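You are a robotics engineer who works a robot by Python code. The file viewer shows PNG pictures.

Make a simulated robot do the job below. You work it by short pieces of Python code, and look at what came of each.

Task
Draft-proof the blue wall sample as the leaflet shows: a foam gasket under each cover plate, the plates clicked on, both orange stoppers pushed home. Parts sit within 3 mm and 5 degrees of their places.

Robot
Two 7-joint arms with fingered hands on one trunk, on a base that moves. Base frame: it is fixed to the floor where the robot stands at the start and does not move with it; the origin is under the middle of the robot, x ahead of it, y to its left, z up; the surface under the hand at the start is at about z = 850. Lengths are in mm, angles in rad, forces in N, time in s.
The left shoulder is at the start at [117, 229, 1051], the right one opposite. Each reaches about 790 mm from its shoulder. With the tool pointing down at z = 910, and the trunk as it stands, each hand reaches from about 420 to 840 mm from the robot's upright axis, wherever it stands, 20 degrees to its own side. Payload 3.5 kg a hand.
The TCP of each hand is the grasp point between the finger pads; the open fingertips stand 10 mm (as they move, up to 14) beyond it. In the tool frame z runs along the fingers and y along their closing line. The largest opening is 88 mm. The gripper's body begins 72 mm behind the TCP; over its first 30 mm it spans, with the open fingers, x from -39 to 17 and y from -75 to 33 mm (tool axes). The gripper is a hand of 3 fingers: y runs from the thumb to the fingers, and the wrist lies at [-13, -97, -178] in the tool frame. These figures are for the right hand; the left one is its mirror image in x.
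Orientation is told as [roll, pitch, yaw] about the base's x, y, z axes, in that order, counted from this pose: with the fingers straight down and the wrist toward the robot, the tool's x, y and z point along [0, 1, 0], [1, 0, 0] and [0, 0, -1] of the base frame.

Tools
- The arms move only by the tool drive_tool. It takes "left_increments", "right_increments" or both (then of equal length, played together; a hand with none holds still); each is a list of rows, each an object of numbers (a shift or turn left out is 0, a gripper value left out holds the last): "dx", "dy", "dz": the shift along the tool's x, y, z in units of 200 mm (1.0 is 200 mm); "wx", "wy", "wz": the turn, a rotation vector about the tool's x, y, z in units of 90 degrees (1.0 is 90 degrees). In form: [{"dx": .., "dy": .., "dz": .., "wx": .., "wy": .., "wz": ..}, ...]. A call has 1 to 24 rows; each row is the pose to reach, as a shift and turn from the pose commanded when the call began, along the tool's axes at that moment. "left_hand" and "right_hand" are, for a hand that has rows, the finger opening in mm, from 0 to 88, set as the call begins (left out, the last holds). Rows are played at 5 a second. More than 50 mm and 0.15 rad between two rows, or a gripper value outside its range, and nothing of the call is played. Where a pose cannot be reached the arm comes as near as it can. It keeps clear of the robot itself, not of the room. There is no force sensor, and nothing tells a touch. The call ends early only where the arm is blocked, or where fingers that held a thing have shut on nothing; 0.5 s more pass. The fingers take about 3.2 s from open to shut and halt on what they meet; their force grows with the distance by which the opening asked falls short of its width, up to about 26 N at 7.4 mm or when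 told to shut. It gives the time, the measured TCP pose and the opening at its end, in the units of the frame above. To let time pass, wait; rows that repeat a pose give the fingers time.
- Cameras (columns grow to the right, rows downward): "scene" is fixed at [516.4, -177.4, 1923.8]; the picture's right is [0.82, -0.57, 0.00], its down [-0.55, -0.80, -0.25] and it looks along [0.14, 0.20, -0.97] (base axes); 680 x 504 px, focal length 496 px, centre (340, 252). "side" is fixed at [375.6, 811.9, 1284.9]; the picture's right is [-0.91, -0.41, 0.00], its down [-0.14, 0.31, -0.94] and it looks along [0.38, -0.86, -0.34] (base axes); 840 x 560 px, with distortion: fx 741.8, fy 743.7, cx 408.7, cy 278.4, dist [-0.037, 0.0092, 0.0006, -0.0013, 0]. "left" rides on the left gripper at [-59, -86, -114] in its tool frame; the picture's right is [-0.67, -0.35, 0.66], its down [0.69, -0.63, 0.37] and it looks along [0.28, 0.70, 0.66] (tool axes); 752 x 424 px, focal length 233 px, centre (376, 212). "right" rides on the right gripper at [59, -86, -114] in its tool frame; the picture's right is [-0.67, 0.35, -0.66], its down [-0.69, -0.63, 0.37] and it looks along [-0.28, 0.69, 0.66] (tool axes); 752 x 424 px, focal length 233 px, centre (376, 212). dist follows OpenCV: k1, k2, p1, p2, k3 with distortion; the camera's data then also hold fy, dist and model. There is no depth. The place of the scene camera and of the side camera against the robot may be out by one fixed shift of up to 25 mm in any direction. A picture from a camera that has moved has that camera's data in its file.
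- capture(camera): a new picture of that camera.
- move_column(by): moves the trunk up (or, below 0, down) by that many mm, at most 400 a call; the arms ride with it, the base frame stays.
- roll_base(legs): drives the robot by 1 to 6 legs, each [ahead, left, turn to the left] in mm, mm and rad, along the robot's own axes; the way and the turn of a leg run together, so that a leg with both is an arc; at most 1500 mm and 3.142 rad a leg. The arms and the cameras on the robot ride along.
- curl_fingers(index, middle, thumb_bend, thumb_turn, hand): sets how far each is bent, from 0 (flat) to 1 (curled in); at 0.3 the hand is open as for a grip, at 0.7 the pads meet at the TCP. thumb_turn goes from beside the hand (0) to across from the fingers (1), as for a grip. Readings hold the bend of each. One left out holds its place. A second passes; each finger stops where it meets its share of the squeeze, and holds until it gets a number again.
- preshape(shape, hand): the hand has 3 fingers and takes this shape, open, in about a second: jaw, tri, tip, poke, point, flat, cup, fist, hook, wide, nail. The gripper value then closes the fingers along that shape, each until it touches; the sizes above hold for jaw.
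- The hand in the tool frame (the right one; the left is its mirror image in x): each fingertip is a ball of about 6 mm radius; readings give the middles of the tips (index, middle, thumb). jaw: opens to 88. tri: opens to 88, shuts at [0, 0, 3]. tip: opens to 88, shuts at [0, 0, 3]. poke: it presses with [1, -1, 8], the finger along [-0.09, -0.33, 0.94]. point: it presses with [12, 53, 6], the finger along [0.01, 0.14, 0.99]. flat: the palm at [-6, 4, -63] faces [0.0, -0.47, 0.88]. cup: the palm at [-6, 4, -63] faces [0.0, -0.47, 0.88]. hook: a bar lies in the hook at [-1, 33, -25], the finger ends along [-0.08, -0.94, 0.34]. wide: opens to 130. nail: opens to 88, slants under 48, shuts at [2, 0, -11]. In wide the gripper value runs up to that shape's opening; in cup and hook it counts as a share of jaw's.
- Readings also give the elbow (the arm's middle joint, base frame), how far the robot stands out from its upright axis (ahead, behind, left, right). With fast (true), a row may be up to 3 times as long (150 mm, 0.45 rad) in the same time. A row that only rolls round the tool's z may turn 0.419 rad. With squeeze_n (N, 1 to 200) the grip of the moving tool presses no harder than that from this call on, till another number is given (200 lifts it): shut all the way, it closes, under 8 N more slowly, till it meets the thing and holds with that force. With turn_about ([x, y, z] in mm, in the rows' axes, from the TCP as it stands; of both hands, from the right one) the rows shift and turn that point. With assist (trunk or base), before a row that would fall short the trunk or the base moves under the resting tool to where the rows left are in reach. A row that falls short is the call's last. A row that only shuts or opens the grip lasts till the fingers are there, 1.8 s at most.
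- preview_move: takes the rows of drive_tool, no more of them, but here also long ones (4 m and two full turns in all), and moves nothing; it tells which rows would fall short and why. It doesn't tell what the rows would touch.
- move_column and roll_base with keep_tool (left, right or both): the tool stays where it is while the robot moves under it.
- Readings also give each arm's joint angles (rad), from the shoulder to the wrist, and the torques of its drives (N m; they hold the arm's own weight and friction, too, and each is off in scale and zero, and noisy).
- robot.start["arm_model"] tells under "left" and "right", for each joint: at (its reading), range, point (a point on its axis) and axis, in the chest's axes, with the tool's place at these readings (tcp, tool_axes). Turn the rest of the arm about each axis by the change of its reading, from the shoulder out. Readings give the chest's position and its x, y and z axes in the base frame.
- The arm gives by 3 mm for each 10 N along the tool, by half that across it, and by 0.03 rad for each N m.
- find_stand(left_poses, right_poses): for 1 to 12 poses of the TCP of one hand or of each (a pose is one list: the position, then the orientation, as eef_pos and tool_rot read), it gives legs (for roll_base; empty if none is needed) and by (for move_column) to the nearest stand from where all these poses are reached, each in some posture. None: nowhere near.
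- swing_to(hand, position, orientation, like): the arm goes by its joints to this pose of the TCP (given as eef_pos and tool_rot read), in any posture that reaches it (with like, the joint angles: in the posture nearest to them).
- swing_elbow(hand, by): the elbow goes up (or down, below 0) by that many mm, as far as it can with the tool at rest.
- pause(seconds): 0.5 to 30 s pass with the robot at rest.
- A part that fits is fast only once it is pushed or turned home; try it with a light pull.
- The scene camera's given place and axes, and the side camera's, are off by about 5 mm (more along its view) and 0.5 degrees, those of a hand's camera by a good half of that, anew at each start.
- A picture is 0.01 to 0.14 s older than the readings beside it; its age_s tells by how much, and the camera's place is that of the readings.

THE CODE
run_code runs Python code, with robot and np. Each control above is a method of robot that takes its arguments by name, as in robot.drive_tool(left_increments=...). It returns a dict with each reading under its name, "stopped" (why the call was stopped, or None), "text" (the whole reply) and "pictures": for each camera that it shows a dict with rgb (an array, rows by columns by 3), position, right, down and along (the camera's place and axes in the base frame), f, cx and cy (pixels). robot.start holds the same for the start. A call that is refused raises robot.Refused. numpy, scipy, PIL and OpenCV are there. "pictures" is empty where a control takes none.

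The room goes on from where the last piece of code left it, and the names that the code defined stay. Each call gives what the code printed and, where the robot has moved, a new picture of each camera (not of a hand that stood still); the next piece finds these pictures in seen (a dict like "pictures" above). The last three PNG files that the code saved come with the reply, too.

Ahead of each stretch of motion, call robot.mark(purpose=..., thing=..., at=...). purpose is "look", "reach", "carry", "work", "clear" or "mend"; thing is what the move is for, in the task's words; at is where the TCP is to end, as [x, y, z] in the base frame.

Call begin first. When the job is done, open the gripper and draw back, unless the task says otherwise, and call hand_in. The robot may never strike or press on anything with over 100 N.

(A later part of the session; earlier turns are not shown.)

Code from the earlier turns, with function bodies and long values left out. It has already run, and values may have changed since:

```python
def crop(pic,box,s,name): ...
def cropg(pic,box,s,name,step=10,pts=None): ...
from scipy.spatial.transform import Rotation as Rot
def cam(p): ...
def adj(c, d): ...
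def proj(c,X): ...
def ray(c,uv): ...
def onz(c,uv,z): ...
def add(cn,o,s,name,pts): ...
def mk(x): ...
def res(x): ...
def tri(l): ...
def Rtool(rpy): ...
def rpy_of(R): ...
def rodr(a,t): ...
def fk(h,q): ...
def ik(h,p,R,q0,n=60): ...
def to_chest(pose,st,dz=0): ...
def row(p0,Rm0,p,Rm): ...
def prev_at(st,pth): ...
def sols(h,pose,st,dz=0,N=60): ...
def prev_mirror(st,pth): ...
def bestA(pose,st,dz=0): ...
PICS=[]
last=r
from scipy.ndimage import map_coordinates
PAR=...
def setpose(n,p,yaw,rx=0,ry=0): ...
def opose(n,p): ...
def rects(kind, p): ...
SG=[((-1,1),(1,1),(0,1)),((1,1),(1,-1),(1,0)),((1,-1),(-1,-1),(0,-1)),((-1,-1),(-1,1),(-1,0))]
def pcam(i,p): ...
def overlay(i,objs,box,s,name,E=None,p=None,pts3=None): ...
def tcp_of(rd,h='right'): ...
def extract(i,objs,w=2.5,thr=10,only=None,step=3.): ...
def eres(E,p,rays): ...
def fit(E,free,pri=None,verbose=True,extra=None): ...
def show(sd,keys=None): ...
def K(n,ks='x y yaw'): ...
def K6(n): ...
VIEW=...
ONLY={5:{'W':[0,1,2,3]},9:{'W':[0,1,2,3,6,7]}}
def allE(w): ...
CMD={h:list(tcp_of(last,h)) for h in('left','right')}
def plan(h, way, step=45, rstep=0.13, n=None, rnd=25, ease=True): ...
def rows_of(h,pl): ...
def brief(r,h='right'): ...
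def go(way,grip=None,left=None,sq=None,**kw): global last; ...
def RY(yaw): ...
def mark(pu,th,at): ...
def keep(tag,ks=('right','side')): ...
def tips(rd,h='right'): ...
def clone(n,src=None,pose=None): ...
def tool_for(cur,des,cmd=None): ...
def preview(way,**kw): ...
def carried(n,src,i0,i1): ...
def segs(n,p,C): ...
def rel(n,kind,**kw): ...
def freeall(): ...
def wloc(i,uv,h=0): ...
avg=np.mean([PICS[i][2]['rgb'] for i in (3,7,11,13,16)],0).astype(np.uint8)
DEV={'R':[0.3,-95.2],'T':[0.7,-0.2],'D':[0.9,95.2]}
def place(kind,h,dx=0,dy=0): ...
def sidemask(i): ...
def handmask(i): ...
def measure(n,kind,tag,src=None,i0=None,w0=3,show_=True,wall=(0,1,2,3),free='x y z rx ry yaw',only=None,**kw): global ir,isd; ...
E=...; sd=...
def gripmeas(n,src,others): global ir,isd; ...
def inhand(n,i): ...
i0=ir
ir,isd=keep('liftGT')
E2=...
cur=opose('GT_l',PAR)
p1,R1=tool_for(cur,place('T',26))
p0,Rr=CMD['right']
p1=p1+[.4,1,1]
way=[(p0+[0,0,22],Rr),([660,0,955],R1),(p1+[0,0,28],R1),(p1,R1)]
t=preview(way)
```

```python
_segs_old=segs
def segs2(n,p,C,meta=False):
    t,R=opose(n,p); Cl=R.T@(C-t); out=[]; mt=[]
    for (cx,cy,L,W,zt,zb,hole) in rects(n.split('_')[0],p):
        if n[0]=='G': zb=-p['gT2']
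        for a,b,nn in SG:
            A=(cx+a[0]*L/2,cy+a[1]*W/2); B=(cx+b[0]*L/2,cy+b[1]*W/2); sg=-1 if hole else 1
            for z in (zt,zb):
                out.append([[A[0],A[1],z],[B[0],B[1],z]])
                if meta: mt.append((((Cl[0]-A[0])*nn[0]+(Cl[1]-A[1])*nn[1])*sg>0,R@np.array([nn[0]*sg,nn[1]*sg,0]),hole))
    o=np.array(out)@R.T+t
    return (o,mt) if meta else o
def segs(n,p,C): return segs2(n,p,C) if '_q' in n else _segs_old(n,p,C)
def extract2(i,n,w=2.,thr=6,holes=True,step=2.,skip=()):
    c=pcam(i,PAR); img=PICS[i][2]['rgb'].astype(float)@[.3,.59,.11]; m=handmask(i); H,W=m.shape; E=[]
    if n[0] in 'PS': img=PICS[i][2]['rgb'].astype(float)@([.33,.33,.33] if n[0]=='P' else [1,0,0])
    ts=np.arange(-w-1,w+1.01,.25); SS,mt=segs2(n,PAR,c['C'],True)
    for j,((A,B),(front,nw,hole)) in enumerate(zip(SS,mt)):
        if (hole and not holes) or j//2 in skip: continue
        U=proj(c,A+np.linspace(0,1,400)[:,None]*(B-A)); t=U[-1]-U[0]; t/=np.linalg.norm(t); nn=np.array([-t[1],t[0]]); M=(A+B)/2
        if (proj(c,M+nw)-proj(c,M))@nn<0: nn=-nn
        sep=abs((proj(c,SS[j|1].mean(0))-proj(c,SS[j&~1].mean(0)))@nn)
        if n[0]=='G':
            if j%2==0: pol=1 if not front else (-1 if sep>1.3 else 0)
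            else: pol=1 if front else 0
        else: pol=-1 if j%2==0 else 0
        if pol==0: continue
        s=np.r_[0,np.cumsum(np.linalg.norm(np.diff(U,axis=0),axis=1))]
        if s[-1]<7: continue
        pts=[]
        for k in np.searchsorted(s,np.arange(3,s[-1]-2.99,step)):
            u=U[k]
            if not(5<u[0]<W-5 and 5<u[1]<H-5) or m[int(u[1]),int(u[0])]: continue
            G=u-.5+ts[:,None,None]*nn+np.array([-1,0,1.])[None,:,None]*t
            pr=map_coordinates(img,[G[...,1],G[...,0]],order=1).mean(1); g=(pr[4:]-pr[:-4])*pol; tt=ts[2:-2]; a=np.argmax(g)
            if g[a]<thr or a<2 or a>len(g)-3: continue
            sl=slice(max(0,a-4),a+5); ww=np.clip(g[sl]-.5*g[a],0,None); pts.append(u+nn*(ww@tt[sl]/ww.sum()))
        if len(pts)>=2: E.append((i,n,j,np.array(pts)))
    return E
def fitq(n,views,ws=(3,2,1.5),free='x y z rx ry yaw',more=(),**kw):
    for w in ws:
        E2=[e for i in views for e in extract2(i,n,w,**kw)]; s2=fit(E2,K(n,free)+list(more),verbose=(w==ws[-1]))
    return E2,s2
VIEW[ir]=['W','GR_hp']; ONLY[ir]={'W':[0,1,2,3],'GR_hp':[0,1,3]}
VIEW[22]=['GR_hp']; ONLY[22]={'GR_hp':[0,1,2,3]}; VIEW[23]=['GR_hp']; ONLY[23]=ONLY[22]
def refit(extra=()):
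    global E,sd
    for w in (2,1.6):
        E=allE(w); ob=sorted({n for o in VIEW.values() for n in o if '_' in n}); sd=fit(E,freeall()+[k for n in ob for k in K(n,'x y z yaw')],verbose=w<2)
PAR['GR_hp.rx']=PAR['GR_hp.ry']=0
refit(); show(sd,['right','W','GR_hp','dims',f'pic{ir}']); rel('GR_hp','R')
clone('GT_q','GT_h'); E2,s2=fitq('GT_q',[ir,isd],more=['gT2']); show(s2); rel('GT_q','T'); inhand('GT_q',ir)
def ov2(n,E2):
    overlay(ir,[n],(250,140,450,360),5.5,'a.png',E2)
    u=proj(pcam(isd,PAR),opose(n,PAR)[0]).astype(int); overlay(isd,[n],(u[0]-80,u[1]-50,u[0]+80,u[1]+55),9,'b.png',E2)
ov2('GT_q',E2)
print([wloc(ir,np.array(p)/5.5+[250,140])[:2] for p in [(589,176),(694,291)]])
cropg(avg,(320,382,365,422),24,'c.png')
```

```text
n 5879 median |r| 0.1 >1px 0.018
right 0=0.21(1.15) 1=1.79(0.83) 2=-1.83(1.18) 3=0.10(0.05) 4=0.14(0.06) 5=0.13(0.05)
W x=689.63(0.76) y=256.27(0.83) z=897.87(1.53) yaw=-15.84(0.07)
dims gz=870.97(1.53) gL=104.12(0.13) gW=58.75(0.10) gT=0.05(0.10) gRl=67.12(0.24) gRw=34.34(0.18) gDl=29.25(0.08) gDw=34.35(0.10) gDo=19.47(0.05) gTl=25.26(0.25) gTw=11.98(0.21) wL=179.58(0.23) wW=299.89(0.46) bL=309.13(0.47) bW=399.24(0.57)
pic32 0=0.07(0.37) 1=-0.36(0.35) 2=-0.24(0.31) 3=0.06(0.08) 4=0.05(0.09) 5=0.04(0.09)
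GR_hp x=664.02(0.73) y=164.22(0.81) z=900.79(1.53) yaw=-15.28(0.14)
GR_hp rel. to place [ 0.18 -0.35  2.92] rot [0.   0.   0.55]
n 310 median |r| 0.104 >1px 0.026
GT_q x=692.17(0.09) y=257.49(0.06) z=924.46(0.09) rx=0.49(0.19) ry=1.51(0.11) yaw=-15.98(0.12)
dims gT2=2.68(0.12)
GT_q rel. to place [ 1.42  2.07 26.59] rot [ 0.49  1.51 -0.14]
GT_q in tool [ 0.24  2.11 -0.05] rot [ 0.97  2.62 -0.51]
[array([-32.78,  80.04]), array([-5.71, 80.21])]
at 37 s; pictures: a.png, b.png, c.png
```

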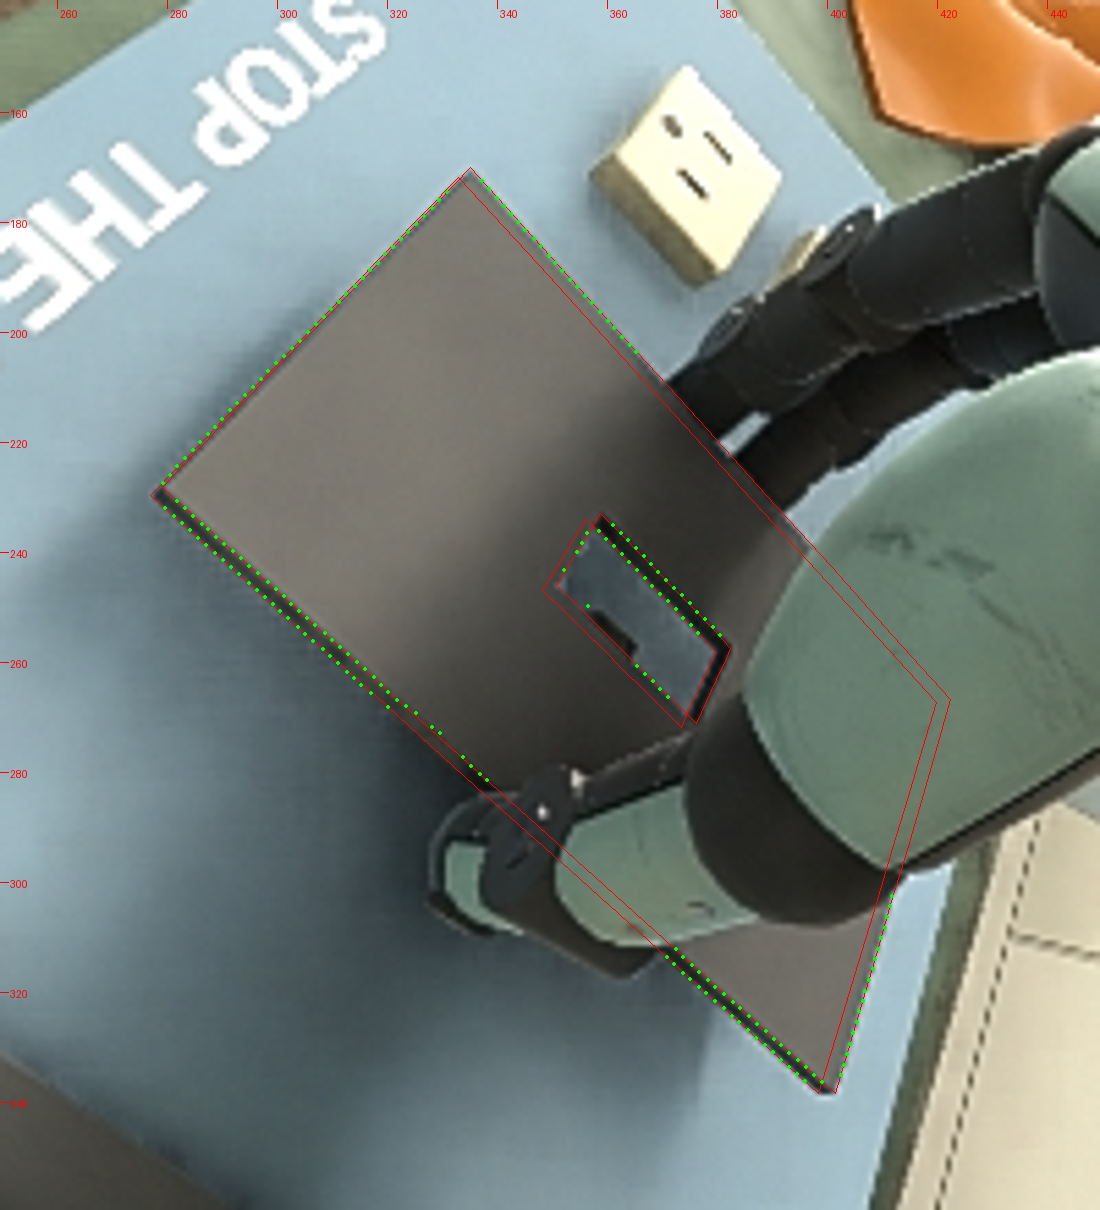

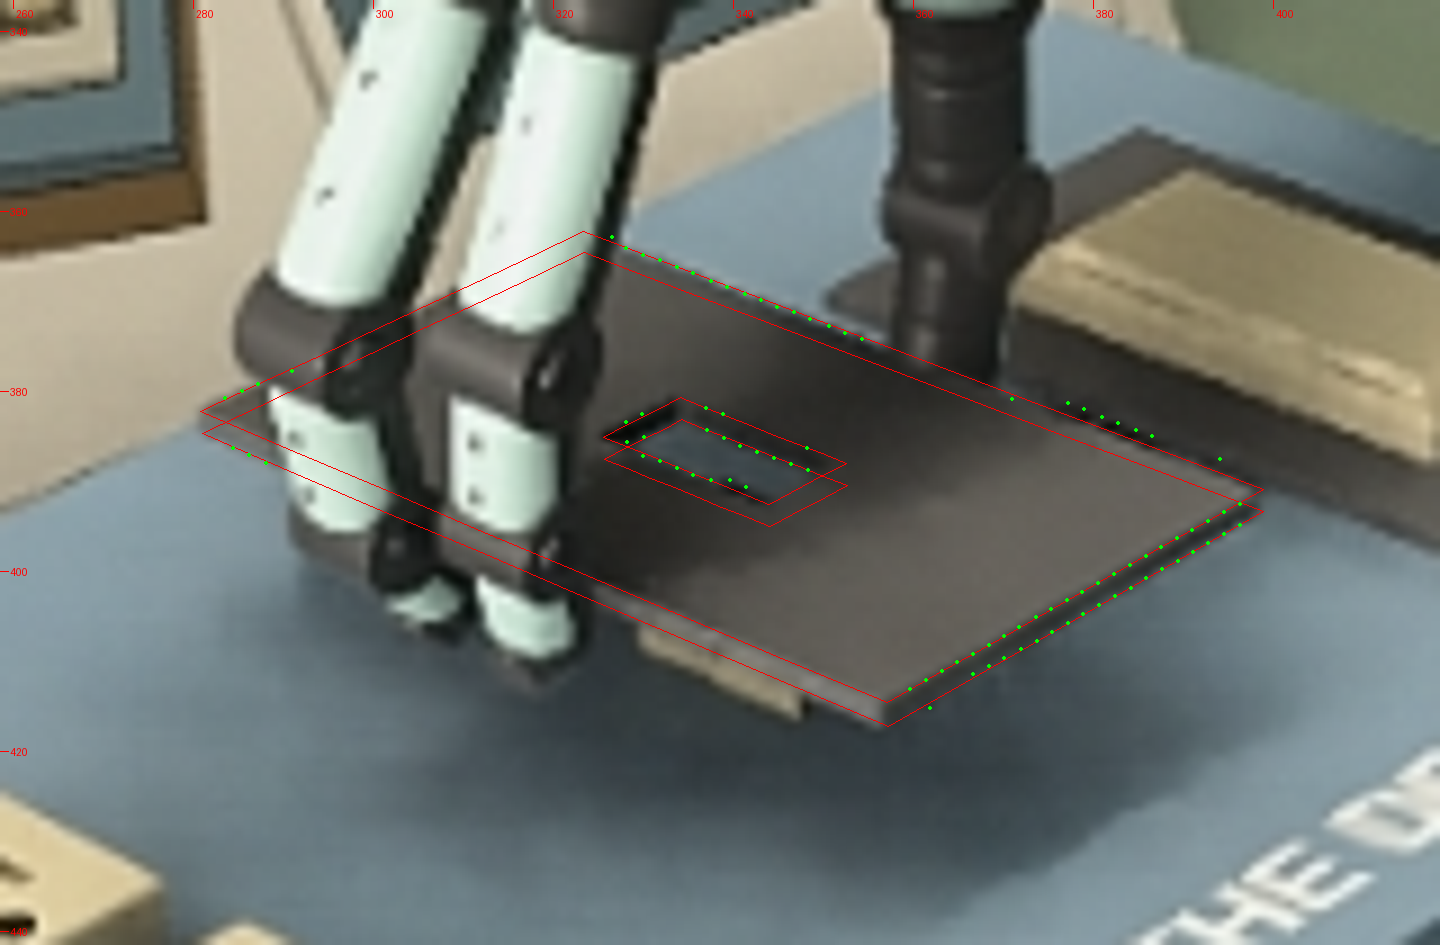

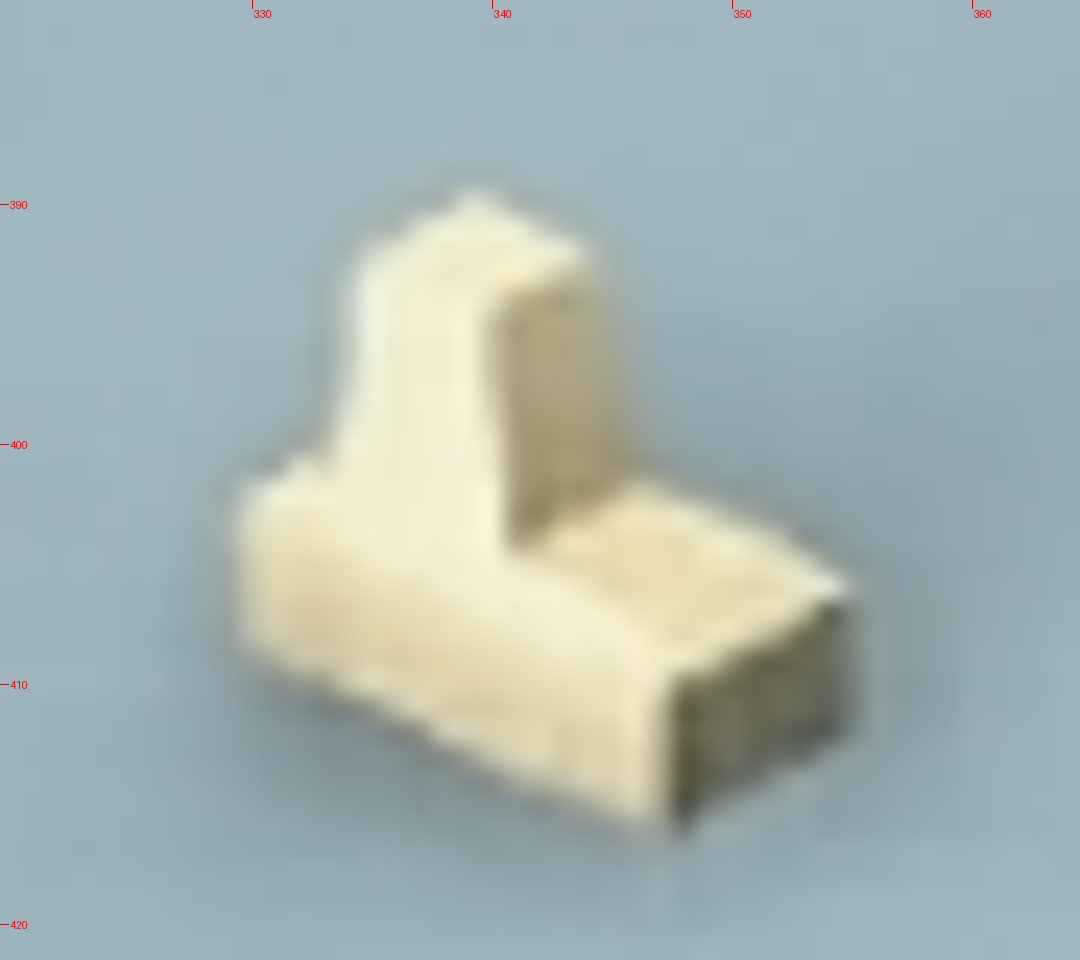

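```python
print([wloc(3,np.array(p)/24+[320,382])[:2] for p in [(238,648),(668,842),(855,735)]], wloc(17,np.array((143,917))/12+[365,105])[:2], wloc(19,np.array((764,189))/5.5+[250,140])[:2])
DEV['T']=[0.5,0.0]
cur=opose('GT_q',PAR)
r=go([tool_for(cur,place('T',23)),tool_for(cur,place('T',13.5))],step=6,rnd=1)
```

```text
[array([12.58,  5.91]), array([-11.92,   5.71]), array([-11.97,  -5.34])] [-11.99  -5.33] [-12.38  -5.36]
t 37.9 stopped None pos [688.2 255.4 911. ] rpy [-2.86  0.69 75.06] err [-0.07 -0.12 -0.85] [ 0.02 -0.34  0.12] w 56.0 tips [[5.9, 31.9, 4.0], [-9.6, 32.7, 3.4], [-0.8, -34.7, 2.7]] 
   q [2.464, 0.815, -2.033, 1.831, 2.063, -0.511, 0.389] tau [12.65, 2.78, 4.63, -2.75, -0.14, 0.34, 0.09] elbow [600.2, -88.6, 1219.2] chest [240.9, 125.1, 1029.7]
at 38 s; pictures: scene, right, side
```

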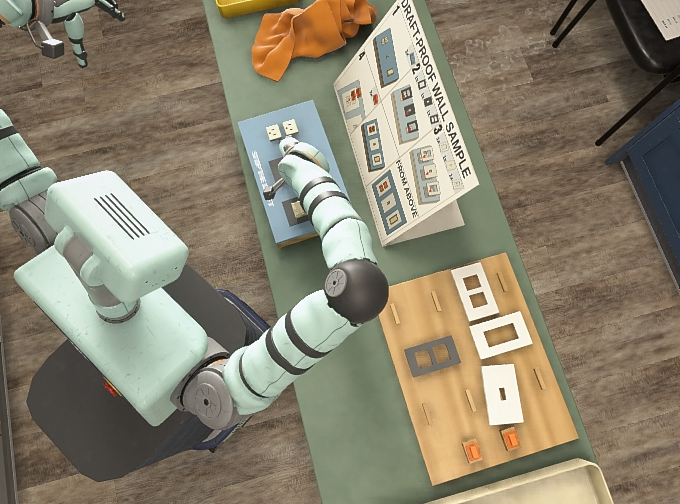

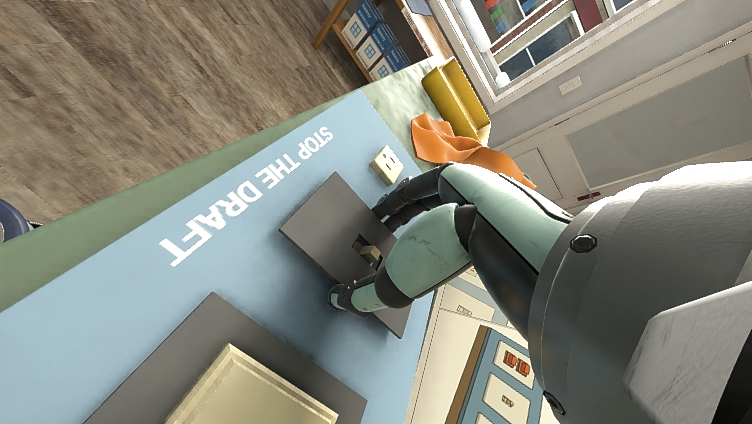

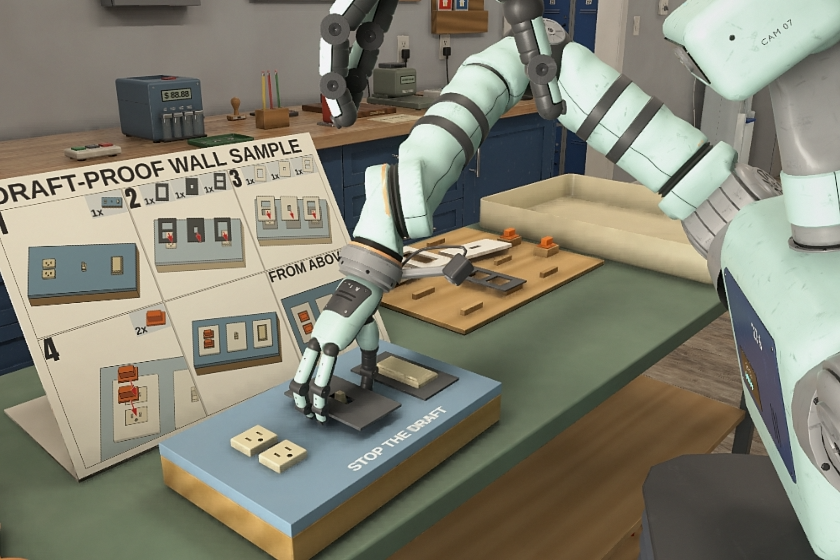

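```python
PLACED=['GR_hp']
def measure(n,kind,tag,src=None,ws=(3,2,1.5),wall=(0,1,2,3),holes=True,skip=(),**kw):
    global ir,isd,E2
    i0=ir; ir,isd=keep(tag); VIEW[ir]=['W']+list(PLACED); ONLY[ir]={'W':list(wall),**{k:[0,1,3] for k in PLACED}}
    for w in (3,1.8): s1=fit(extract(ir,VIEW[ir],w,only=ONLY[ir]),K6(f'pic{ir}'),verbose=False)
    show(s1); carried(n,src or n,i0,ir); print('carried:',end=' '); rel(n,kind,**kw)
    E2,s2=fitq(n,[ir,isd],ws,holes=holes,skip=skip); rel(n,kind,**kw); inhand(n,ir); ov2(n,E2)
measure('GT_q','T','lowGT',holes=False)
```

```text
pic34 0=1.01(0.24) 1=0.72(0.15) 2=-0.97(0.12) 3=0.13(0.06) 4=-0.05(0.07) 5=0.15(0.07)
carried: GT_q rel. to place [ 0.19 -0.44 13.9 ] rot [ 0.21 -0.38  0.24]
n 222 median |r| 0.096 >1px 0.014
GT_q rel. to place [ 0.17 -0.53 13.94] rot [ 0.21 -0.35  0.21]
GT_q in tool [-0.58  1.63  0.36] rot [ 0.95  2.7  -0.68]
at 38 s; pictures: a.png, b.png
```

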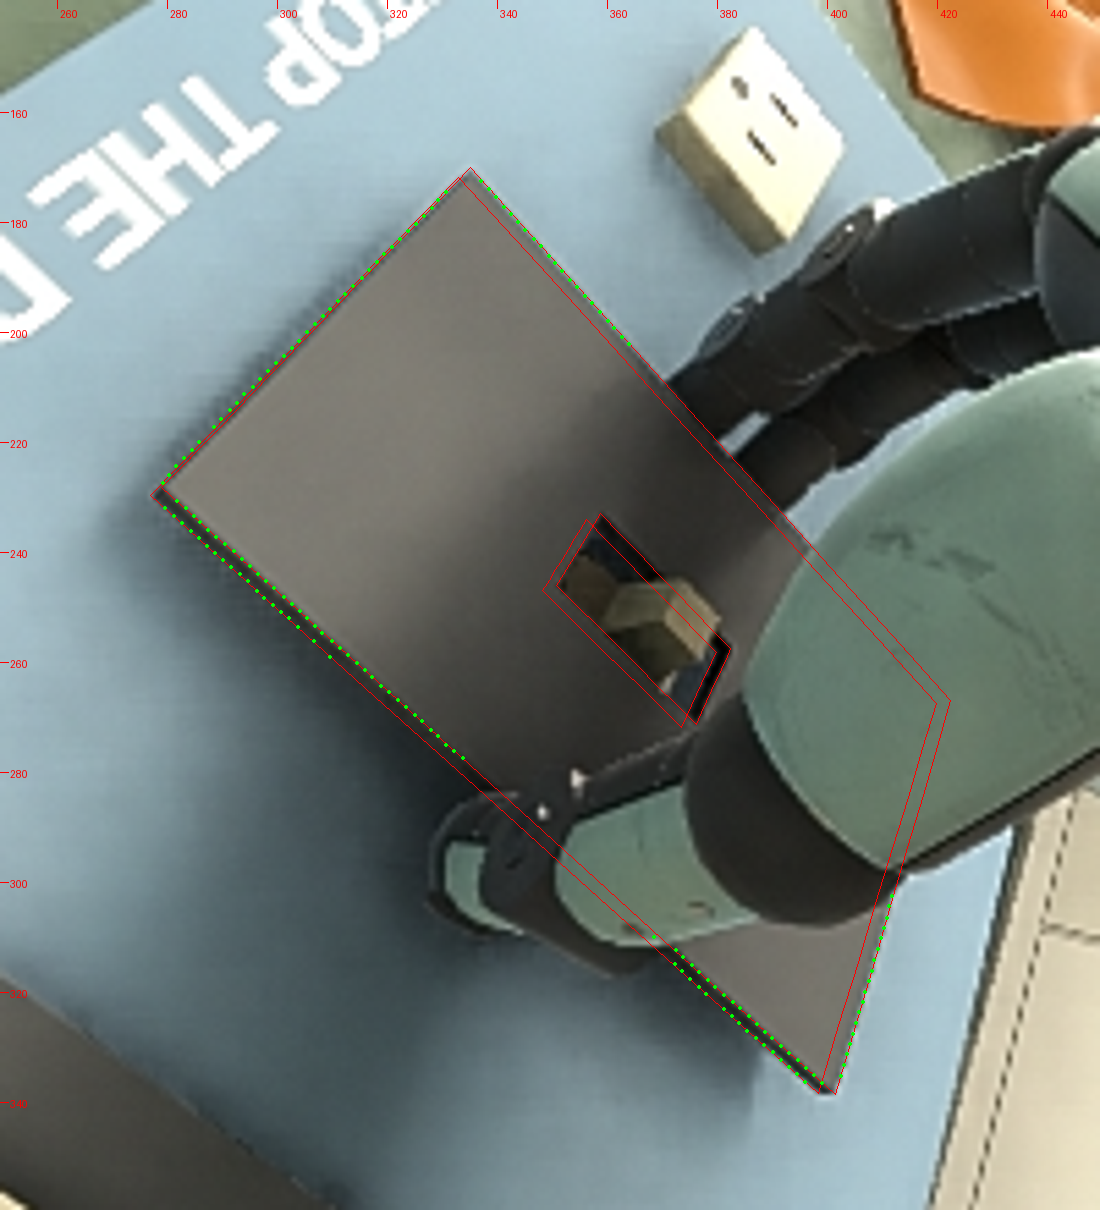

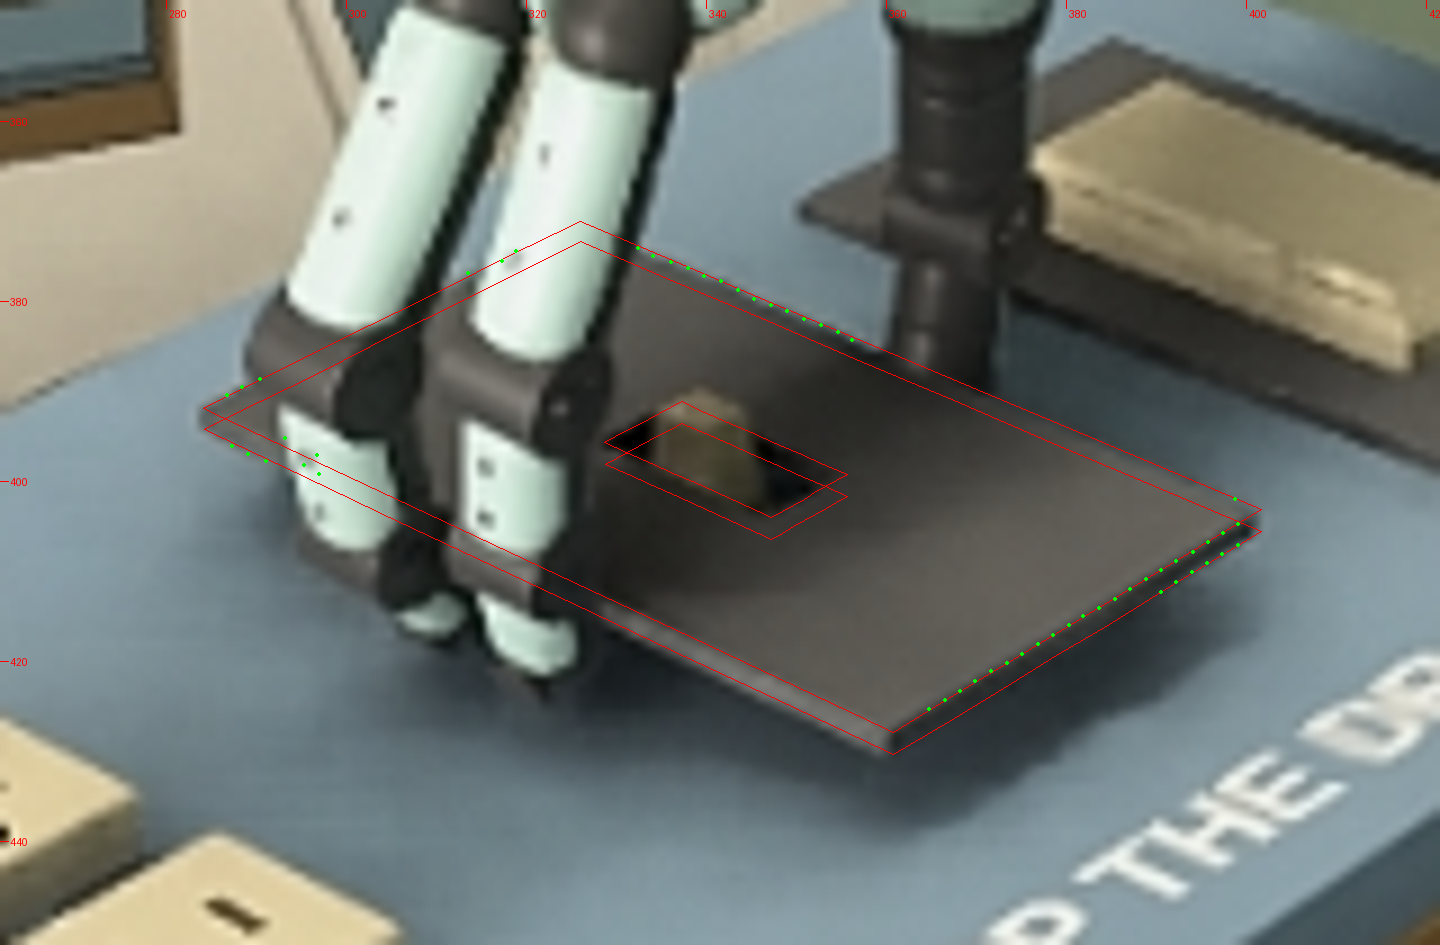

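```python
DEV['T']=[0.2,0.1]
cur=opose('GT_q',PAR)
r=go([tool_for(cur,place('T',12.5)),tool_for(cur,place('T',9.2))],n=2,rnd=.5)
p0,Rr=CMD['right']
mark('clear','foam gasket for the toggle switch',p0+[0,0,40])
r=go([(p0,Rr)],grip=72)
```

```text
t 38.6 stopped None pos [687.7 257.6 907.9] rpy [-2.18  0.97 75.  ] err [-0.29  1.34  0.78] [0.03 0.   0.26] w 56.3 tips [[4.7, 32.6, 4.0], [-9.6, 32.7, 3.4], [-0.8, -34.7, 2.7]] 
   q [2.45, 0.813, -2.023, 1.824, 2.077, -0.518, 0.38] tau [12.14, 2.25, 3.89, -2.15, -0.04, 0.1, 0.05] elbow [601.6, -87.5, 1215.2] chest [240.7, 125.2, 1029.8]
t 40.1 stopped None pos [687.5 257.2 907.5] rpy [-2.06  0.97 74.94] err [-0.49  0.94  0.38] [0.06 0.11 0.2 ] w 71.7 tips [[5.5, 42.1, 2.5], [-9.2, 41.9, 3.0], [0.1, -43.0, 2.8]] 
   q [2.45, 0.812, -2.025, 1.824, 2.075, -0.518, 0.38] tau [12.33, 2.36, 4.41, -2.47, -0.07, 0.22, 0.06] elbow [601.6, -87.5, 1215.2] chest [240.6, 125.0, 1029.8]
at 40 s; pictures: scene, right, side
```

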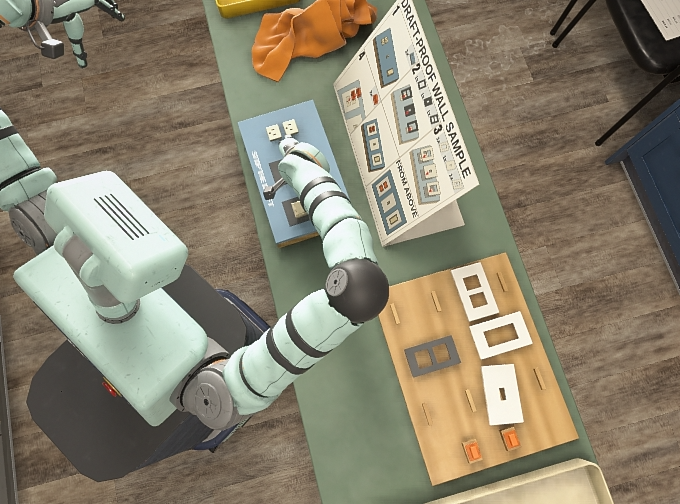

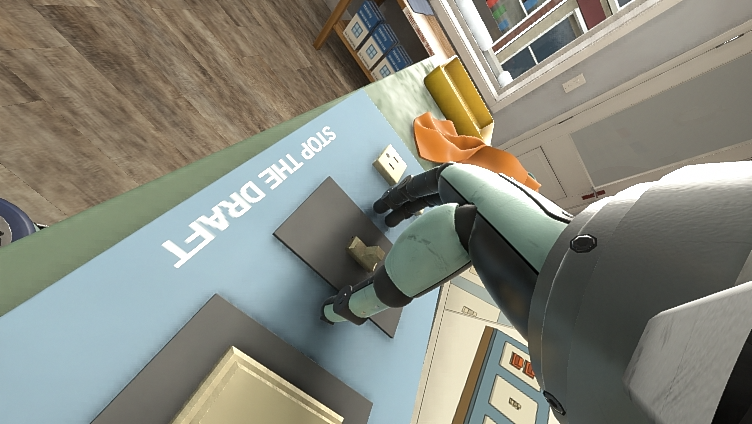

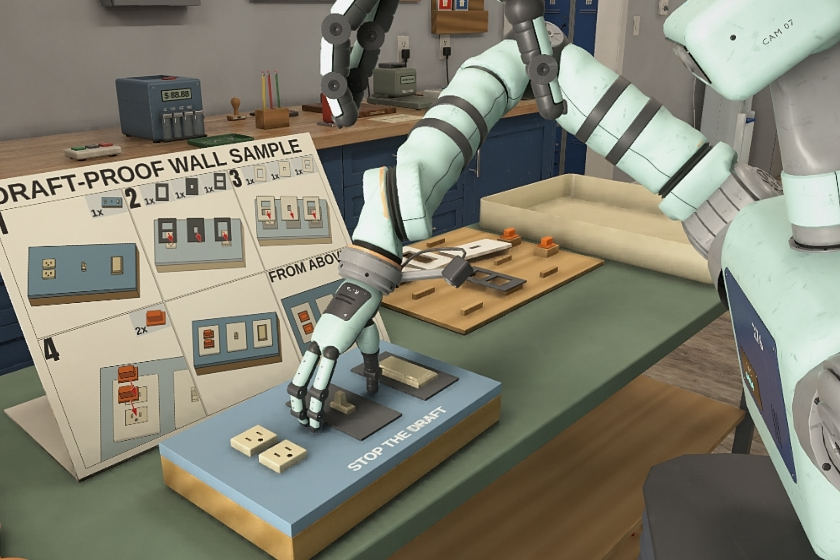

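```python
def check(n,kind,h,tag,hand=True,**kw):
    global ir,isd,E2
    ir,isd=keep(tag)
    if hand:
        VIEW[ir]=['W']+list(PLACED); ONLY[ir]={'W':[0,1,2,3],**{k:[0,1,3] for k in PLACED}}
        for w in (3,1.8): s1=fit(extract(ir,VIEW[ir],w,only=ONLY[ir]),K6(f'pic{ir}'),verbose=False)
    clone(n,pose=place(kind,h,**kw)); E2,s2=fitq(n,[ir,isd] if hand else [isd],holes=False); rel(n,kind,**kw); ov2(n,E2)
check('GT_q2','T',2.8,'relGT')
```

```text
n 302 median |r| 0.117 >1px 0.003
GT_q2 rel. to place [-0.48 -0.11  2.79] rot [-0.26  0.22  0.18]
at 40 s; pictures: a.png, b.png
```

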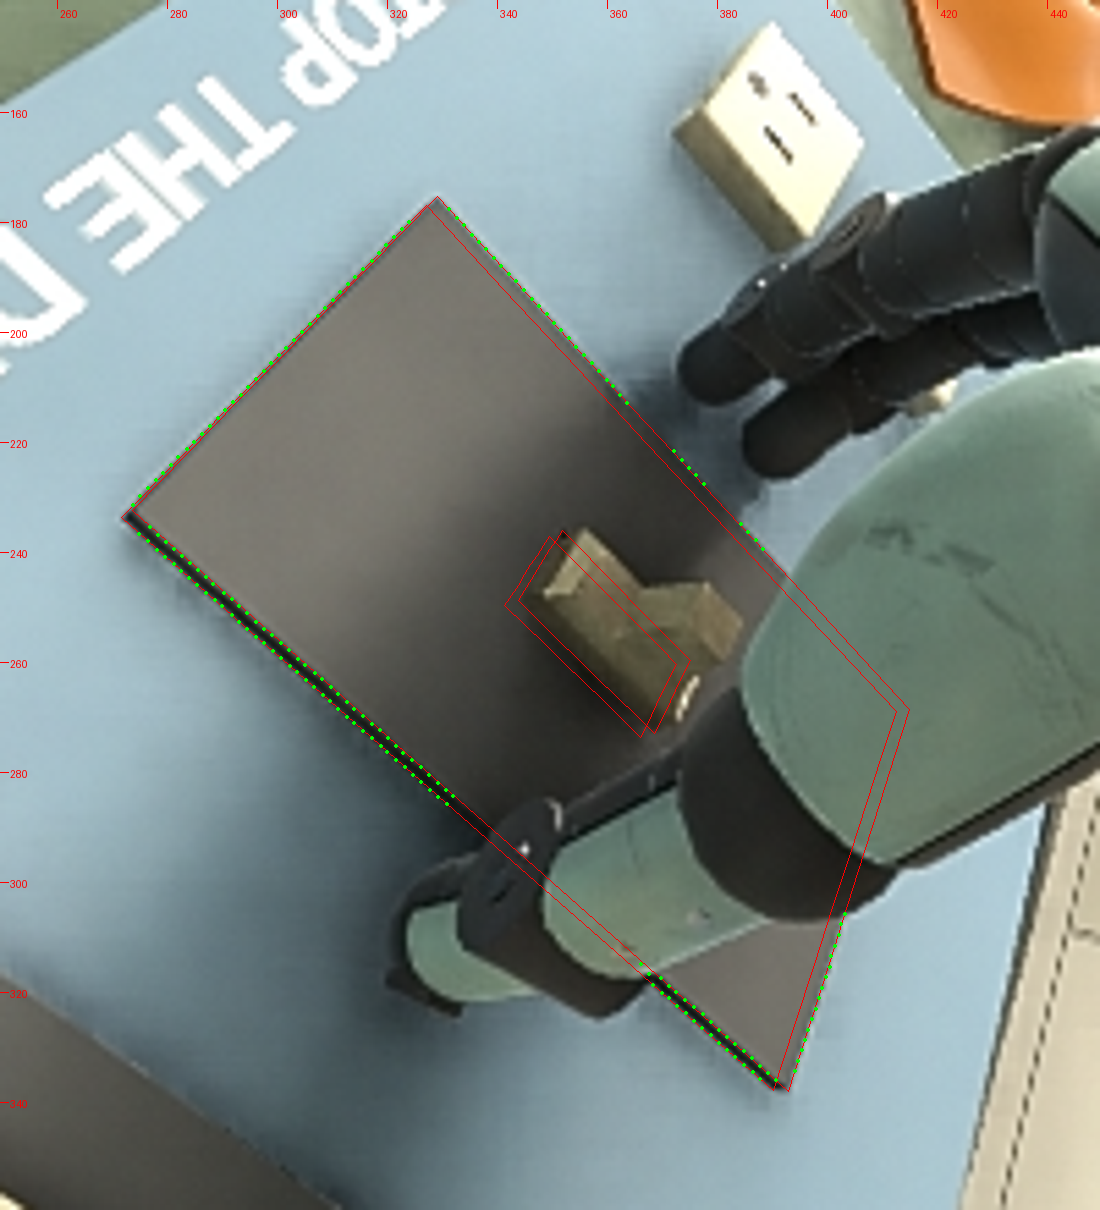

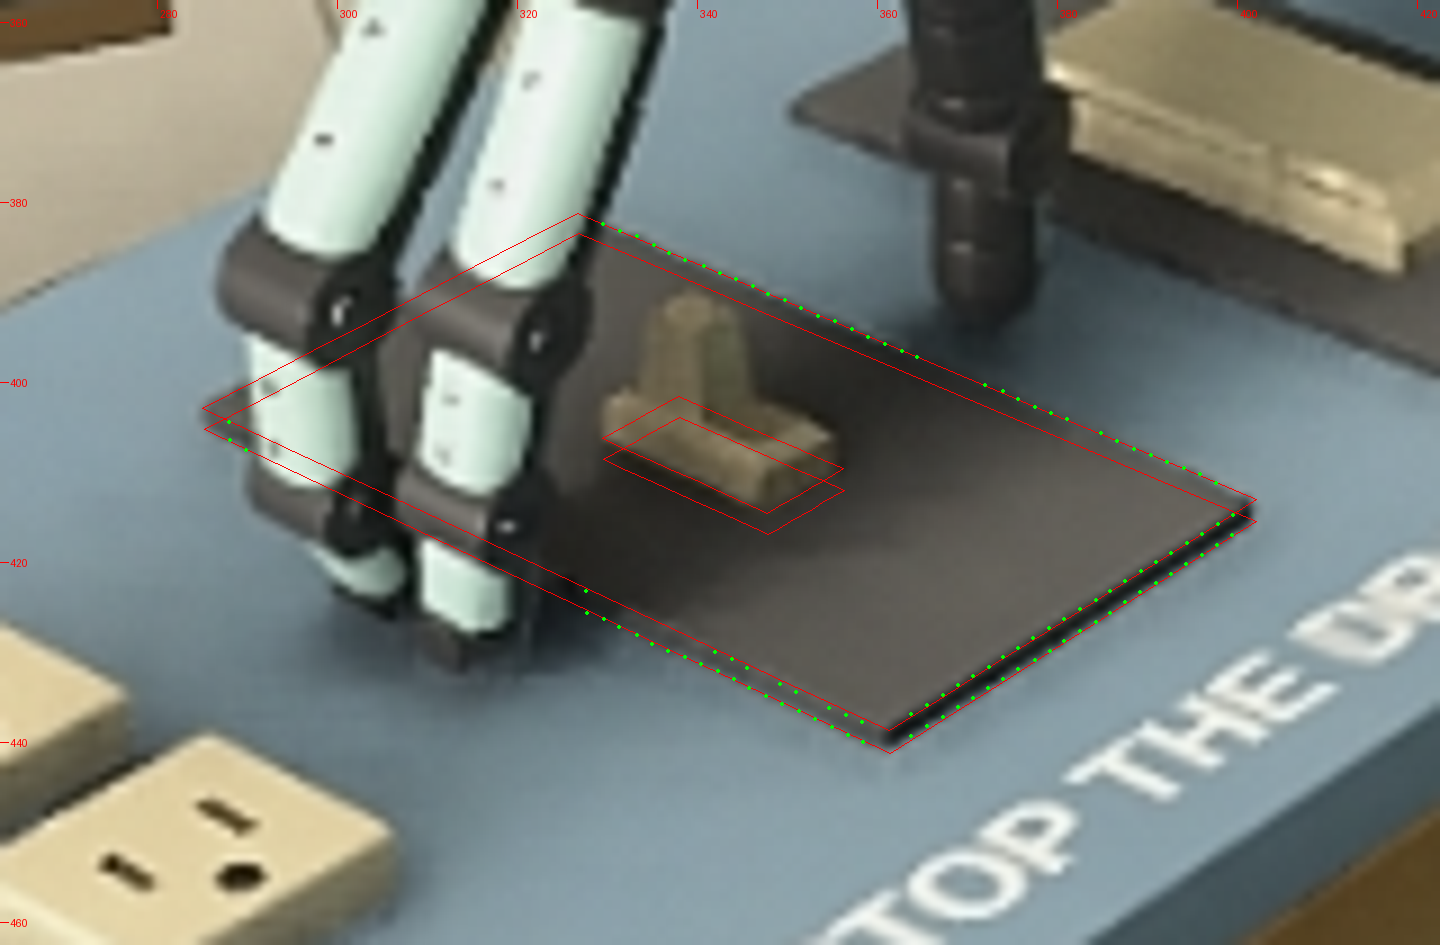

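```python
clone('GT_hp','GT_q2'); PAR['GT_hp.rx']=PAR['GT_hp.ry']=0; PLACED.append('GT_hp'); VIEW[ir].append('GT_hp'); ONLY[ir]['GT_hp']=[0,1,3]
p0,Rr=CMD['right']; g=opose('GD',PAR)[0]; RG=RY(PAR['GD.yaw']+90)
way=[(p0+[0,0,50],Rr),([670,20,960],RG),(g+[0,25,65],RG),(g+[0,0,35],RG),(g+[0,0,.8],RG)]
t=preview(way,rnd=15); print(t)
if t.startswith('every'):
    mark('reach','foam gasket for the outlet',g+[0,0,1])
    r=go(way,rnd=15); print(g)
```

```text
every row is in reach
t 44.4 stopped None pos [ 696.  -237.3  872.8] rpy [-0.06  0.17 71.85] err [-1.14  2.93  1.03] [-0.18 -0.   -0.06] w 71.7 tips [[5.5, 42.1, 2.5], [-9.2, 41.9, 3.0], [0.1, -43.0, 2.8]] 
   q [2.45, 2.185, -2.264, 1.799, 2.621, -1.353, -0.756] tau [3.48, -5.87, 6.15, -0.42, 0.32, 0.18, 0.01] elbow [393.2, -383.6, 1076.4] chest [240.9, 124.2, 1030.1]
[ 697.14 -240.23  870.97]
at 44 s; pictures: scene, right, side
```

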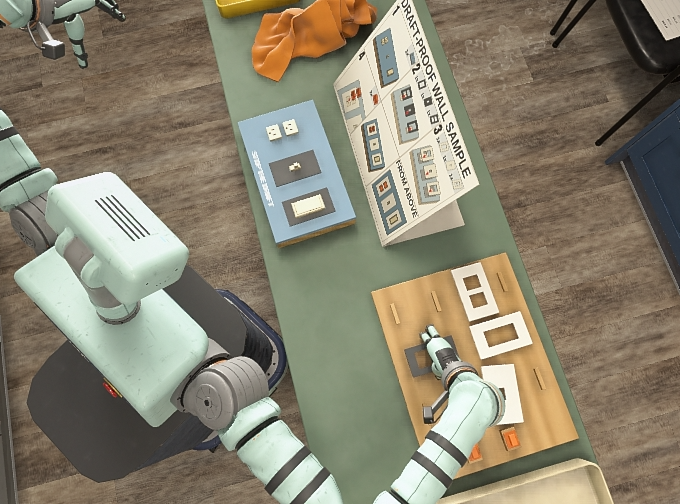

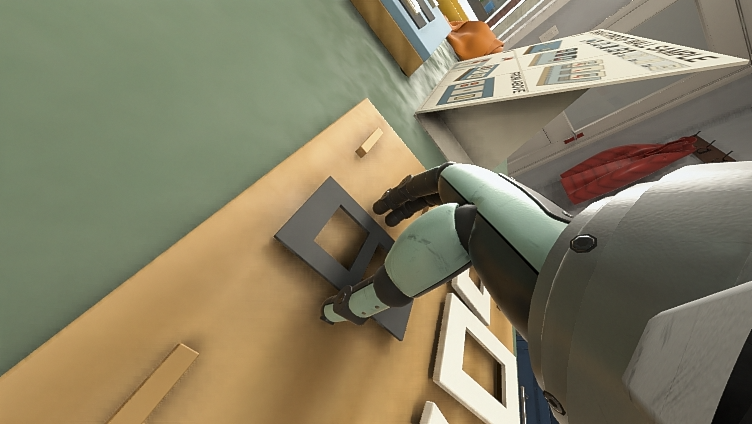

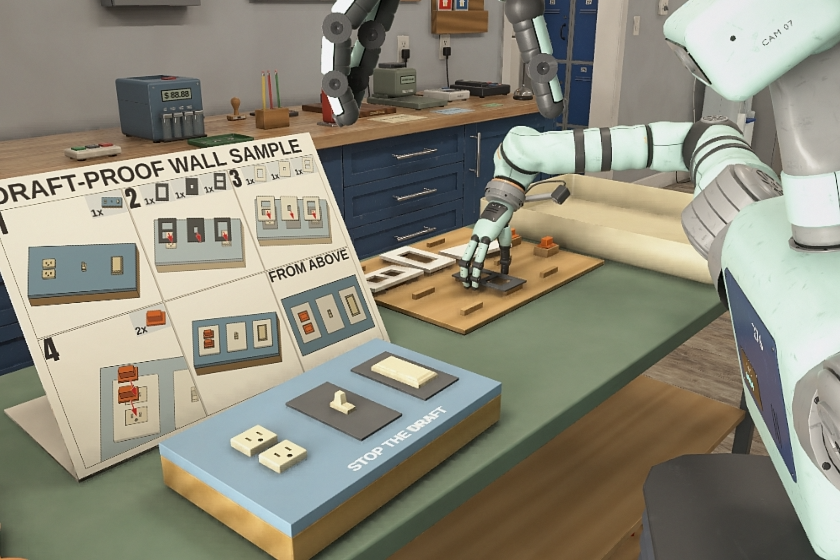

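```python
ir,isd,isc=keep('atGD',('right','side','scene')); VIEW[ir]=['B','GD']
for i in (isd,isc): VIEW[i]=['GT_hp']; ONLY[i]={'GT_hp':[0,1,2,3]}
for w in (3,1.8): s1=fit(extract(ir,VIEW[ir],w),K6(f'pic{ir}'),verbose=False)
refit(); show(sd,['right','W','GD',f'pic{ir}'])
def true_tool(i):
    c=pcam(i,PAR); p=dict(PAR)
    for j in range(6): p[f'pic{i}.{j}']=0
    c0=pcam(i,p); tp,TR=tcp_of(PICS[i][3]); M=c['R'].T@c0['R']; return c['C']+M@(tp-c0['C']),M@TR
inhand('GD',ir); print(true_tool(ir)[0],CMD['right'][0],PAR['gz'])
for i in (15,24,28): print(i,true_tool(i)[0][2]-PAR['gz'])
rel('GT_hp','T'); rel('GR_hp','R')
```

```text
n 7051 median |r| 0.097 >1px 0.018
right 0=0.25(1.14) 1=1.90(0.82) 2=-1.72(1.16) 3=0.08(0.05) 4=0.17(0.06) 5=0.14(0.05)
W x=689.43(0.74) y=256.54(0.81) z=897.55(1.51) yaw=-15.80(0.06)
GD x=697.19(0.73) y=-240.10(0.77) yaw=-18.09(0.08)
pic38 0=0.04(0.27) 1=0.45(0.23) 2=-0.12(0.24) 3=-0.10(0.06) 4=0.18(0.08) 5=-0.13(0.06)
GD in tool [-2.25 -1.93  1.77] rot [ 0.19 -0.18  0.02]
[ 695.66 -237.56  872.48] [ 697.14 -240.23  871.77] 870.7034957606661
15 2.2162756176086305
24 3.5246083738004472
28 -0.4902828944251496
GT_hp rel. to place [-0.48 -0.18  2.85] rot [0.   0.   0.09]
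GR_hp rel. to place [ 0.18 -0.44  2.86] rot [0.   0.   0.51]
at 44 s; pictures: none, as the robot has not moved
```

```python
p0,Rr=CMD['right']
r=go([(p0+Rr@np.array([-1.7,-2.7,.8]),Rr)],grip=0,sq=6)
```

```text
t 45.1 stopped None pos [ 698.  -242.3  872.1] rpy [-0.06  0.17 71.85] err [0.08 1.02 1.13] [-0.18 -0.   -0.06] w 57.4 tips [[5.3, 33.3, 3.1], [-9.2, 34.0, 3.3], [0.1, -35.9, 2.3]] 
   q [2.449, 2.183, -2.267, 1.787, 2.628, -1.358, -0.766] tau [3.67, -5.87, 6.23, -0.18, 0.21, 0.2, 0.1] elbow [390.8, -381.8, 1078.9] chest [241.0, 124.2, 1030.1]
at 45 s; pictures: scene, right, side
```

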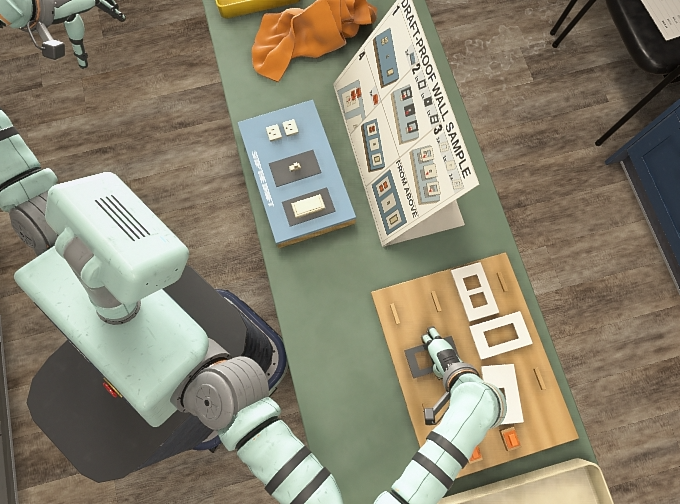

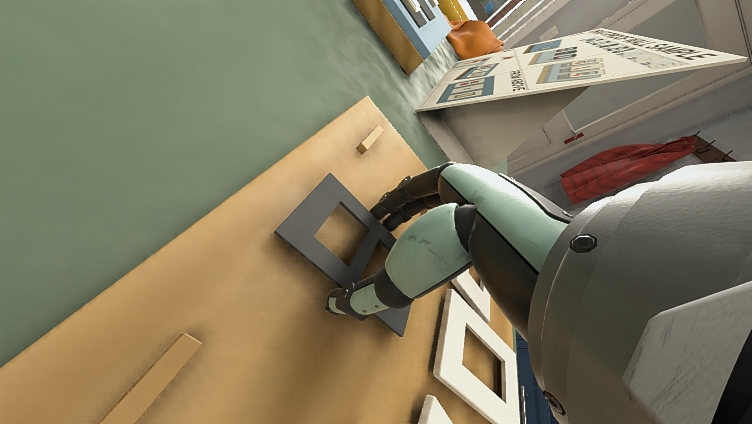

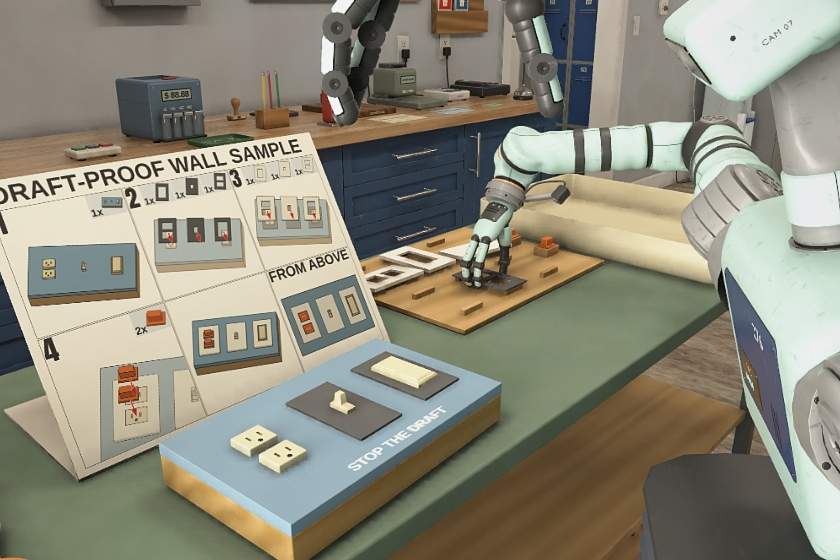

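```python
ir,isd=keep('gripGD'); VIEW[ir]=['B']
for w in (3,1.8): s1=fit(extract(ir,['B'],w),K6(f'pic{ir}'),verbose=False)
show(s1); clone('GD_q','GD'); E2,s2=fitq('GD_q',[ir,isd]); show(s2); inhand('GD_q',ir); ov2('GD_q',E2)
```

```text
pic41 0=-0.13(0.36) 1=-0.34(0.32) 2=0.42(0.38) 3=-0.20(0.06) 4=0.08(0.08) 5=-0.26(0.07)
n 328 median |r| 0.096 >1px 0.079
GD_q x=696.49(0.09) y=-241.94(0.08) z=870.45(0.11) rx=-0.41(0.17) ry=0.23(0.16) yaw=-17.81(0.14)
GD_q in tool [ 0.74 -0.89  1.34] rot [-0.39 -0.02  0.35]
at 45 s; pictures: a.png, b.png
```

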